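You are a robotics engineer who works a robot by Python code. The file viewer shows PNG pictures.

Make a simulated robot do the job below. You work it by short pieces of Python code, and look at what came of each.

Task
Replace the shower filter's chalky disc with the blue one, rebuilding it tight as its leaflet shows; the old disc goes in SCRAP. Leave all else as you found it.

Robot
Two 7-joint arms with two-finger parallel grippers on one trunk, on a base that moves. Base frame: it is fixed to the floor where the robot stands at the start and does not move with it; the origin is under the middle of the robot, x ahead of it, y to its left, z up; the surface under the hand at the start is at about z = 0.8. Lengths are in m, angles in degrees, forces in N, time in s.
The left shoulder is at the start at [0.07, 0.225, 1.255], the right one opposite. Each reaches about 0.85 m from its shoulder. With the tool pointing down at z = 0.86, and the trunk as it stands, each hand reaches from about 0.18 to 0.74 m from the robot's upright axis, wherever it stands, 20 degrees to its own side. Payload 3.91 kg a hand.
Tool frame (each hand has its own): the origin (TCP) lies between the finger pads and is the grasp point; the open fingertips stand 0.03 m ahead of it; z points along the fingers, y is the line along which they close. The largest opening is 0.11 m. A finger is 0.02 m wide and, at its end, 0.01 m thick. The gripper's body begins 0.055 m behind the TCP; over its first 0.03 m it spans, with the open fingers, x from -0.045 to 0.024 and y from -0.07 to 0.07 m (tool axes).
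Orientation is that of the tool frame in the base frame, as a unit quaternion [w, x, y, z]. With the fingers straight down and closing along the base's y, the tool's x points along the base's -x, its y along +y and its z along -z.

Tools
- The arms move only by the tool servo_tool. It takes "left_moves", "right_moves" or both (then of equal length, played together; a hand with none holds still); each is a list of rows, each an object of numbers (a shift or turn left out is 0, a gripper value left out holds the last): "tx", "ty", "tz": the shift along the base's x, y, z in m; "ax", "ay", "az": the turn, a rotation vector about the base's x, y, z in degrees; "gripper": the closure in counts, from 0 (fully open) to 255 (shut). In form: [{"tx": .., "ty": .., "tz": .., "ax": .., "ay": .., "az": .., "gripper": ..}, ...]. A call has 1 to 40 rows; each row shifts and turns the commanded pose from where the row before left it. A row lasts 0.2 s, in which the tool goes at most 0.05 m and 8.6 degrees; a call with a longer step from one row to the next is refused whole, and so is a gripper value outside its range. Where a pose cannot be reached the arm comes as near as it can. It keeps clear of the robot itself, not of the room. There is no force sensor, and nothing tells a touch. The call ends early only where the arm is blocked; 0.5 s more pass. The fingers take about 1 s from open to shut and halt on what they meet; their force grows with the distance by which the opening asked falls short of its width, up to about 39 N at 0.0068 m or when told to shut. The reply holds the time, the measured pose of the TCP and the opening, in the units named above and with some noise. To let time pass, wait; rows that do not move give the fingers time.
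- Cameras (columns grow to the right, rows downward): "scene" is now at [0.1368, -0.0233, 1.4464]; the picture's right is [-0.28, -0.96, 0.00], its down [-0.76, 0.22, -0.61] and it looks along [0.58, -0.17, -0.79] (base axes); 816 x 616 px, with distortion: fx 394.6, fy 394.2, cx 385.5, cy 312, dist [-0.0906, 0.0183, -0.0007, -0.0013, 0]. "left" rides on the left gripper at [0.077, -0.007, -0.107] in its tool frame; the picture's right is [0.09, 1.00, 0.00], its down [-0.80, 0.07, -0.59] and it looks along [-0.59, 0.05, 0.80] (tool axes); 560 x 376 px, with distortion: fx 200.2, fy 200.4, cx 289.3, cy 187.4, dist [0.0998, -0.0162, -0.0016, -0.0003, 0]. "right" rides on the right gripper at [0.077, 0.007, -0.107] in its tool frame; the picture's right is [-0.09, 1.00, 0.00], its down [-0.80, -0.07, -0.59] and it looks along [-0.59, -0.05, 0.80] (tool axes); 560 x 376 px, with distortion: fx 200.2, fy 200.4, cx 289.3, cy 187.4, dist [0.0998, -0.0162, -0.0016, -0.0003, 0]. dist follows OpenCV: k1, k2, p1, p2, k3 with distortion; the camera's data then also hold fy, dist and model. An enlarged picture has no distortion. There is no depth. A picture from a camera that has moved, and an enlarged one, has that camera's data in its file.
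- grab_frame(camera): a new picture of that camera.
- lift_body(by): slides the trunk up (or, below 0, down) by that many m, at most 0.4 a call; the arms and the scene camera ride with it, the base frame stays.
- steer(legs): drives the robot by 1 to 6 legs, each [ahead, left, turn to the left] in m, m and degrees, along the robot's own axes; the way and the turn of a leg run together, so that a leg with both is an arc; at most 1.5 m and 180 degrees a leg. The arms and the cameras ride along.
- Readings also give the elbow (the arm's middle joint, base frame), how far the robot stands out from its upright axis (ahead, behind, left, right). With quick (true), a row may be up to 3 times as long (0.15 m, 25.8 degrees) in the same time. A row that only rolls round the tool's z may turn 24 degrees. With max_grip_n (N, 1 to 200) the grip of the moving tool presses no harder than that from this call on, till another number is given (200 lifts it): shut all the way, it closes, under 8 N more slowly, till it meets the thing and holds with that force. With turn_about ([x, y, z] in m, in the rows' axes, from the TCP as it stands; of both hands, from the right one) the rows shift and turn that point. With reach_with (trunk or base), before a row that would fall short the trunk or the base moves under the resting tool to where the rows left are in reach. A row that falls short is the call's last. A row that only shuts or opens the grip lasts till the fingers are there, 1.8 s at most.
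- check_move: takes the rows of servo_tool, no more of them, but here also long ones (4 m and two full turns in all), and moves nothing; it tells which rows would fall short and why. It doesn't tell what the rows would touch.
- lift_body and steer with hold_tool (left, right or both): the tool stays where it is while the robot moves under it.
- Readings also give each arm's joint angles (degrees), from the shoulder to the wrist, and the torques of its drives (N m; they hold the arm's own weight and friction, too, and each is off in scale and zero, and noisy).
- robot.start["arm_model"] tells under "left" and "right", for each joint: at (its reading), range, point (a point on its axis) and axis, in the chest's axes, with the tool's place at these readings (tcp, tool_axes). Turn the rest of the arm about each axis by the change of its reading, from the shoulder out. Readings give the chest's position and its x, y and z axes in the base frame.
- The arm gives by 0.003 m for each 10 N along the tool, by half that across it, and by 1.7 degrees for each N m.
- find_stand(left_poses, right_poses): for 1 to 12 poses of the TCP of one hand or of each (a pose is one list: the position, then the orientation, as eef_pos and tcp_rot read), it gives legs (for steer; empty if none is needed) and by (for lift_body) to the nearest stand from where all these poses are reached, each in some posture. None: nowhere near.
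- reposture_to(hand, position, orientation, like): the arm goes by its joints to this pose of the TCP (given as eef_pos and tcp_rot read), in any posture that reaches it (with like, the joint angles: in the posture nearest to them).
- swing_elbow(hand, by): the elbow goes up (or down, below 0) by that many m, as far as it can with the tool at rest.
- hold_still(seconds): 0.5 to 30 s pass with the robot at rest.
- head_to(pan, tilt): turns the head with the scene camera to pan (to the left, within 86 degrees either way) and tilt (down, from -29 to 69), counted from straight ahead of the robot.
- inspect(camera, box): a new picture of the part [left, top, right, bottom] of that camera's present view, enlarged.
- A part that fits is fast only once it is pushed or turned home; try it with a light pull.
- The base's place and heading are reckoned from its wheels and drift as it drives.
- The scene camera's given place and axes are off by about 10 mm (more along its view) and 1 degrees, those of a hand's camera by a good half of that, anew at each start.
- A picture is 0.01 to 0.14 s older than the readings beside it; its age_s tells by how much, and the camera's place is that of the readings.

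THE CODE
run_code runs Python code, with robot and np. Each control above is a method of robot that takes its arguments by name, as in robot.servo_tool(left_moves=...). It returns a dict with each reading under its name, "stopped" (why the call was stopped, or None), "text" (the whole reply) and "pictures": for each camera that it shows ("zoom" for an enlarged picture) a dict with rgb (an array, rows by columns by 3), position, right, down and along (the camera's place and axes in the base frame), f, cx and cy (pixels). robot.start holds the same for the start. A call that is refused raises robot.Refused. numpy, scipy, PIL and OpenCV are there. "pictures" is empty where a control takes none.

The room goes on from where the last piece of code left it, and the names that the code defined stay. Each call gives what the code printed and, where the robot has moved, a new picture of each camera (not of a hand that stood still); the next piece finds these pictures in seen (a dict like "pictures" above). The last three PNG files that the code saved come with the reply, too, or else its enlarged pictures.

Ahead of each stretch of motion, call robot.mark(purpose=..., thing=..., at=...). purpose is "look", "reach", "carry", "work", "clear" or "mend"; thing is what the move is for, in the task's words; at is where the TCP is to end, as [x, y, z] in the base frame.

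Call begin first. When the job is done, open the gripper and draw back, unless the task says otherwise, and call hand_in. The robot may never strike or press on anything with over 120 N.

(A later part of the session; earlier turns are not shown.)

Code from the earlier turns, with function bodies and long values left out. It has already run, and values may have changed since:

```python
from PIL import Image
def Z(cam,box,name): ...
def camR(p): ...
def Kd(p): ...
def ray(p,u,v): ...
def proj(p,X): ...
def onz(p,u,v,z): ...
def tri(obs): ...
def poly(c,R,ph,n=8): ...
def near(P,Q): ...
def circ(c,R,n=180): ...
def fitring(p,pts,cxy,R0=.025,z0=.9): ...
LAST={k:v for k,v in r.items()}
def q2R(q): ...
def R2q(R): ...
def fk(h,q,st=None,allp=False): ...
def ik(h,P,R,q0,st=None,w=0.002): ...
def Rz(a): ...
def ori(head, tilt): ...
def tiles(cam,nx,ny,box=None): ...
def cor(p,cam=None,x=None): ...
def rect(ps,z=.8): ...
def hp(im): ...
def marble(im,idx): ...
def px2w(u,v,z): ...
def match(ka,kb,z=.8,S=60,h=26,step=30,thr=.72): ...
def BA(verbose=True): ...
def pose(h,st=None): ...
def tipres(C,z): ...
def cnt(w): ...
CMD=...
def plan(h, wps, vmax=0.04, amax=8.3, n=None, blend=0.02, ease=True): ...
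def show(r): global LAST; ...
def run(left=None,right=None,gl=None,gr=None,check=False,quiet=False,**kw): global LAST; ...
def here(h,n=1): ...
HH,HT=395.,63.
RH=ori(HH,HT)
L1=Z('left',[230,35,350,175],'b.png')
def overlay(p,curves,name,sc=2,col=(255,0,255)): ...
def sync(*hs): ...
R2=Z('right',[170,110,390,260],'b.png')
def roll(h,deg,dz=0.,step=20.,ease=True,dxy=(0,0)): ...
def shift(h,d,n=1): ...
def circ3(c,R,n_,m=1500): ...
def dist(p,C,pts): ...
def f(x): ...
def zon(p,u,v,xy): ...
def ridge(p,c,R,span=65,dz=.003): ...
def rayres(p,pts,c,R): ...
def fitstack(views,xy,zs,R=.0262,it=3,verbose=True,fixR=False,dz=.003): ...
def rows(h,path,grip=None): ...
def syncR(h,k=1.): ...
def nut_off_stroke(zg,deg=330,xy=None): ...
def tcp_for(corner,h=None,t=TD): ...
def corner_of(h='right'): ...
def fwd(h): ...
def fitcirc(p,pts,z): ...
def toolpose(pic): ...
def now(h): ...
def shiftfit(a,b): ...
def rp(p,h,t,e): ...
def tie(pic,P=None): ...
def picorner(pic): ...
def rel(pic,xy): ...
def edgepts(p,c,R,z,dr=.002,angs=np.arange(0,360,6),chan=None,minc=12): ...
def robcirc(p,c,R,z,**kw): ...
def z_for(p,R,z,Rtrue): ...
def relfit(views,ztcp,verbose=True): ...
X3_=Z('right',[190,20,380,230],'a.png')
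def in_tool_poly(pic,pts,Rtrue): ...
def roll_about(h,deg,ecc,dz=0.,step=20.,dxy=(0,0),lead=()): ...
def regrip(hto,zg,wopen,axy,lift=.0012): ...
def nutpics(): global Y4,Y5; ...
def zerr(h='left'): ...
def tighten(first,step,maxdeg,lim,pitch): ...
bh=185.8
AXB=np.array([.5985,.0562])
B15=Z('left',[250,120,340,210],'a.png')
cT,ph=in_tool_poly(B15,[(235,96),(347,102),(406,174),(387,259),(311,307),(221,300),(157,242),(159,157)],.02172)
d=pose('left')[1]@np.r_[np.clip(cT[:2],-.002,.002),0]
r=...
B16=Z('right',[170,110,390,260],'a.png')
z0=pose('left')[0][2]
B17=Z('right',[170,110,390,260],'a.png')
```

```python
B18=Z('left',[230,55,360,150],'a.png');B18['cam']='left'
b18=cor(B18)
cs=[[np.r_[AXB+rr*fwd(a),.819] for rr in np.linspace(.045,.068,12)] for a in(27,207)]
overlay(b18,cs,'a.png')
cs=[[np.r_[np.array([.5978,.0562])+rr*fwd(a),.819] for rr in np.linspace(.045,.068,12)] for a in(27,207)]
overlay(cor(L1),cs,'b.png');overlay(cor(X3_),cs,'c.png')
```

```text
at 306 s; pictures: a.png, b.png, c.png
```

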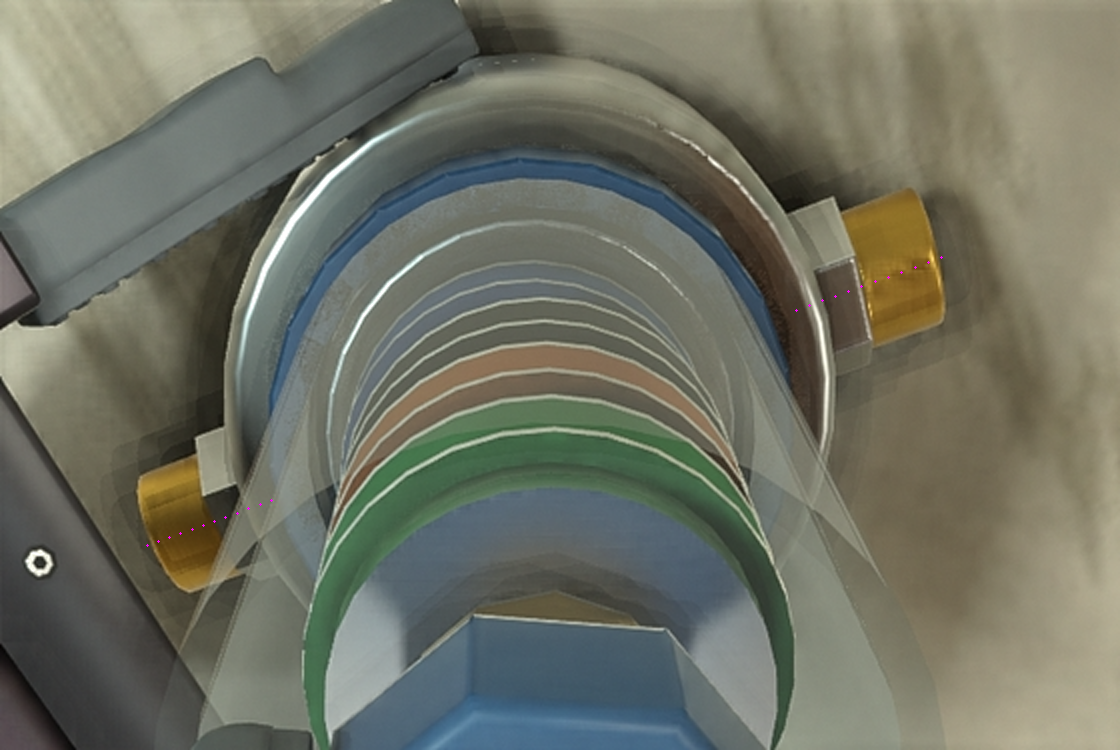

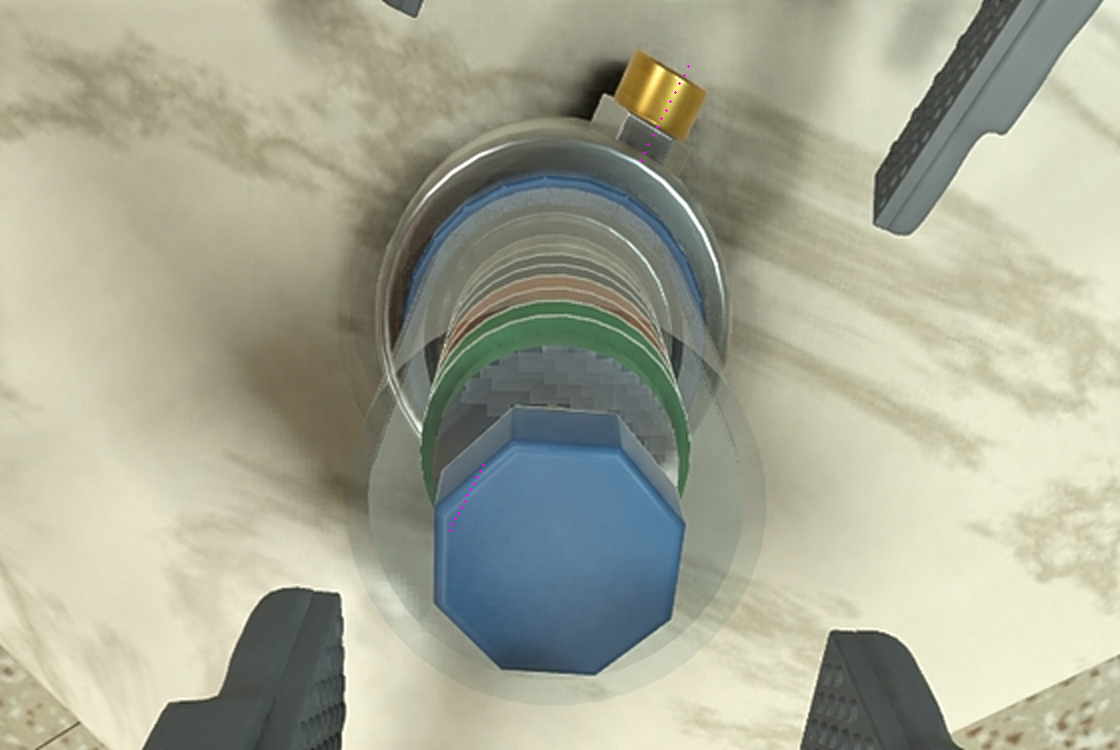

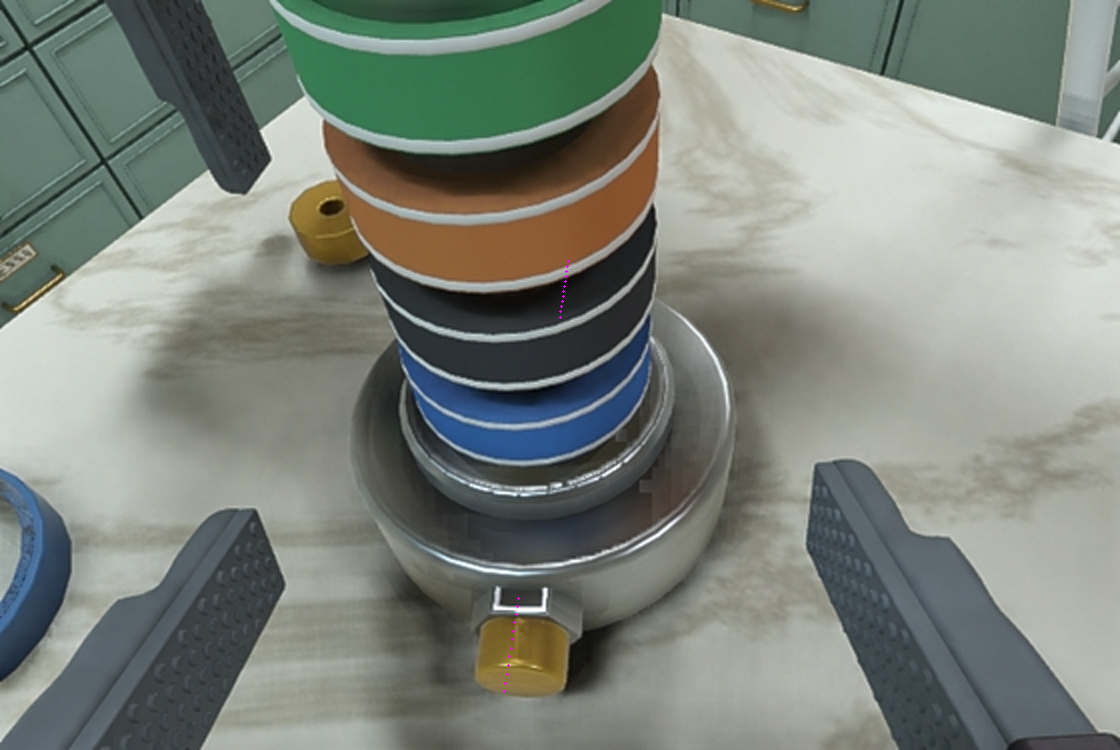

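```python
robot.mark(purpose='clear',thing='shower filter',at=[.49,.21,1.04])
r=run(left=here('left'),gl={0:cnt(.08)},quiet=True)
r=run(right=here('right'),gr={0:0},quiet=True);show(r)
c=CMD['left'];cr=CMD['right']
pl=plan('left',[(c['p']+[0,.06,.012],c['h'],0),(np.array([.49,.21,1.04]),c['h'],0)],vmax=.03,blend=.02)
pr=plan('right',[(cr['p']-RH[:,2]*.075,HH,HT),(np.array([.485,-.075,.915]),HH,HT)],vmax=.025,blend=.02)
run(left=pl,right=pr,check=True)
r=run(left=pl,right=pr,gl={3:0})
Z('scene',[305,250,405,358],'a.png');Z('scene',[608,332,698,398],'b.png');Z('right',[200,0,360,150],'c.png')
```

```text
L [0.5974 0.0557 0.9954] err [-0.5  0.1 -4.6] [ 0.4  0.1 -0.1] w 0.0804 q [108.3, 2.3, -127.2, 61.7, -65.7, 32.5, 61.2] tq [-0.04, 0.23, 0.08]
R [0.5834 0.0477 0.829 ] err [-1.   0.2  0.5] [ 0.1 -0.3 -0.5] w 0.1099 q [63.0, 21.4, -115.4, 79.2, 18.3, -27.9, -97.9] tq [1.65, 0.25, 0.05]
 t 307.6 chest z 1.2577
9 every row is in reach
L [0.488  0.2117 1.0361] err [-2.   1.7 -3.9] [0.4 0.2 0. ] w 0.1103 q [124.5, 38.5, -128.4, 103.9, -69.0, 21.6, 61.1] tq [-0.24, 0.22, 0.12]
R [ 0.4857 -0.0743  0.9171] err [0.7 0.7 2.1] [ 0.  -0.1 -0.5] w 0.1099 q [73.9, 53.6, -124.6, 117.8, 25.0, -30.6, -109.8] tq [1.55, 0.4, -0.05]
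 t 309.8 chest z 1.2576
at 310 s; pictures: scene, right, left, a.png, b.png, c.png
```

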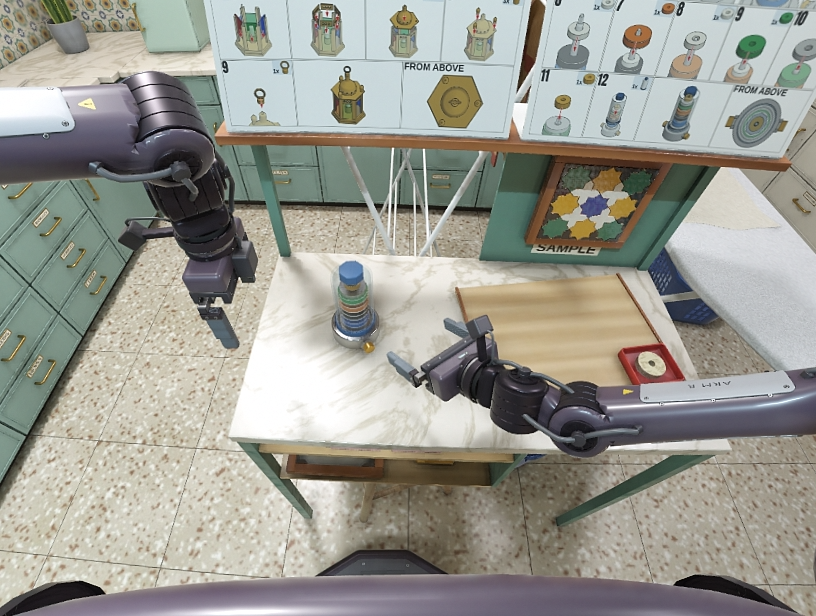

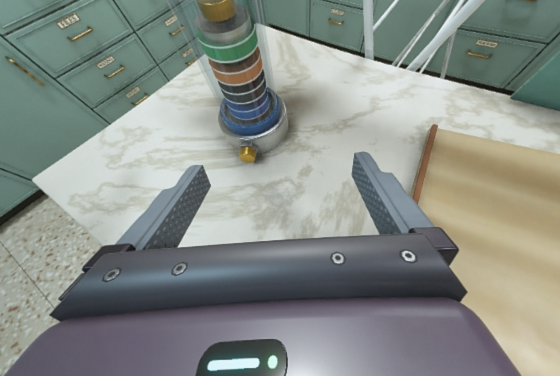

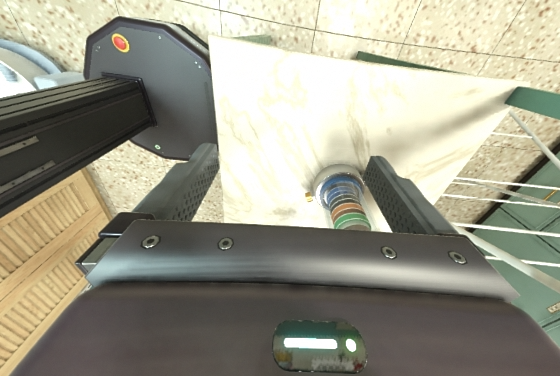

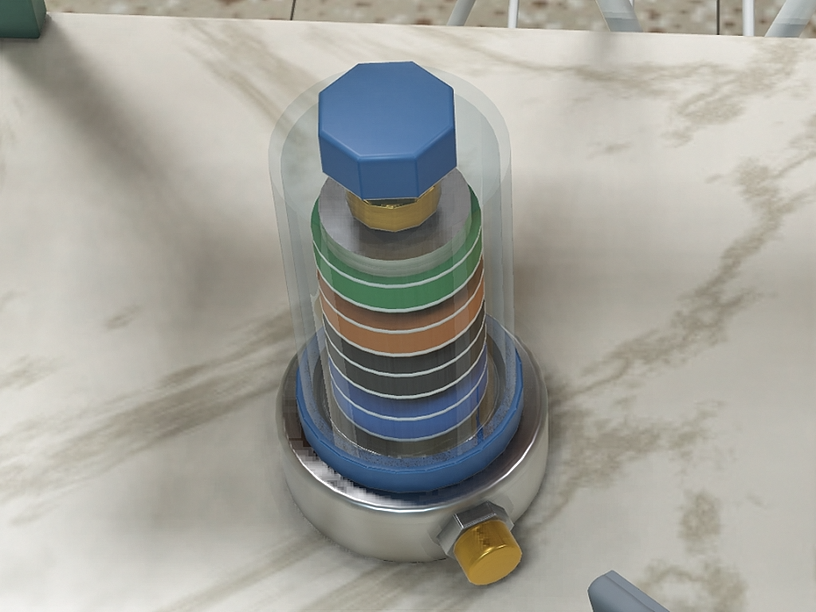

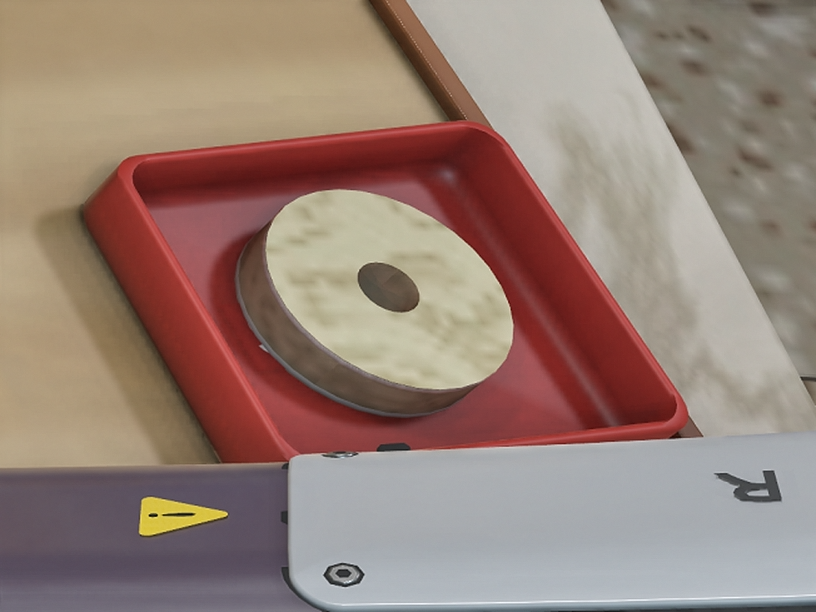

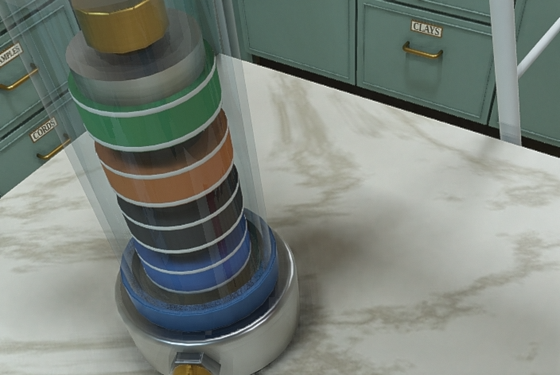

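Request:
hand_in()

```text
Handed in.
```

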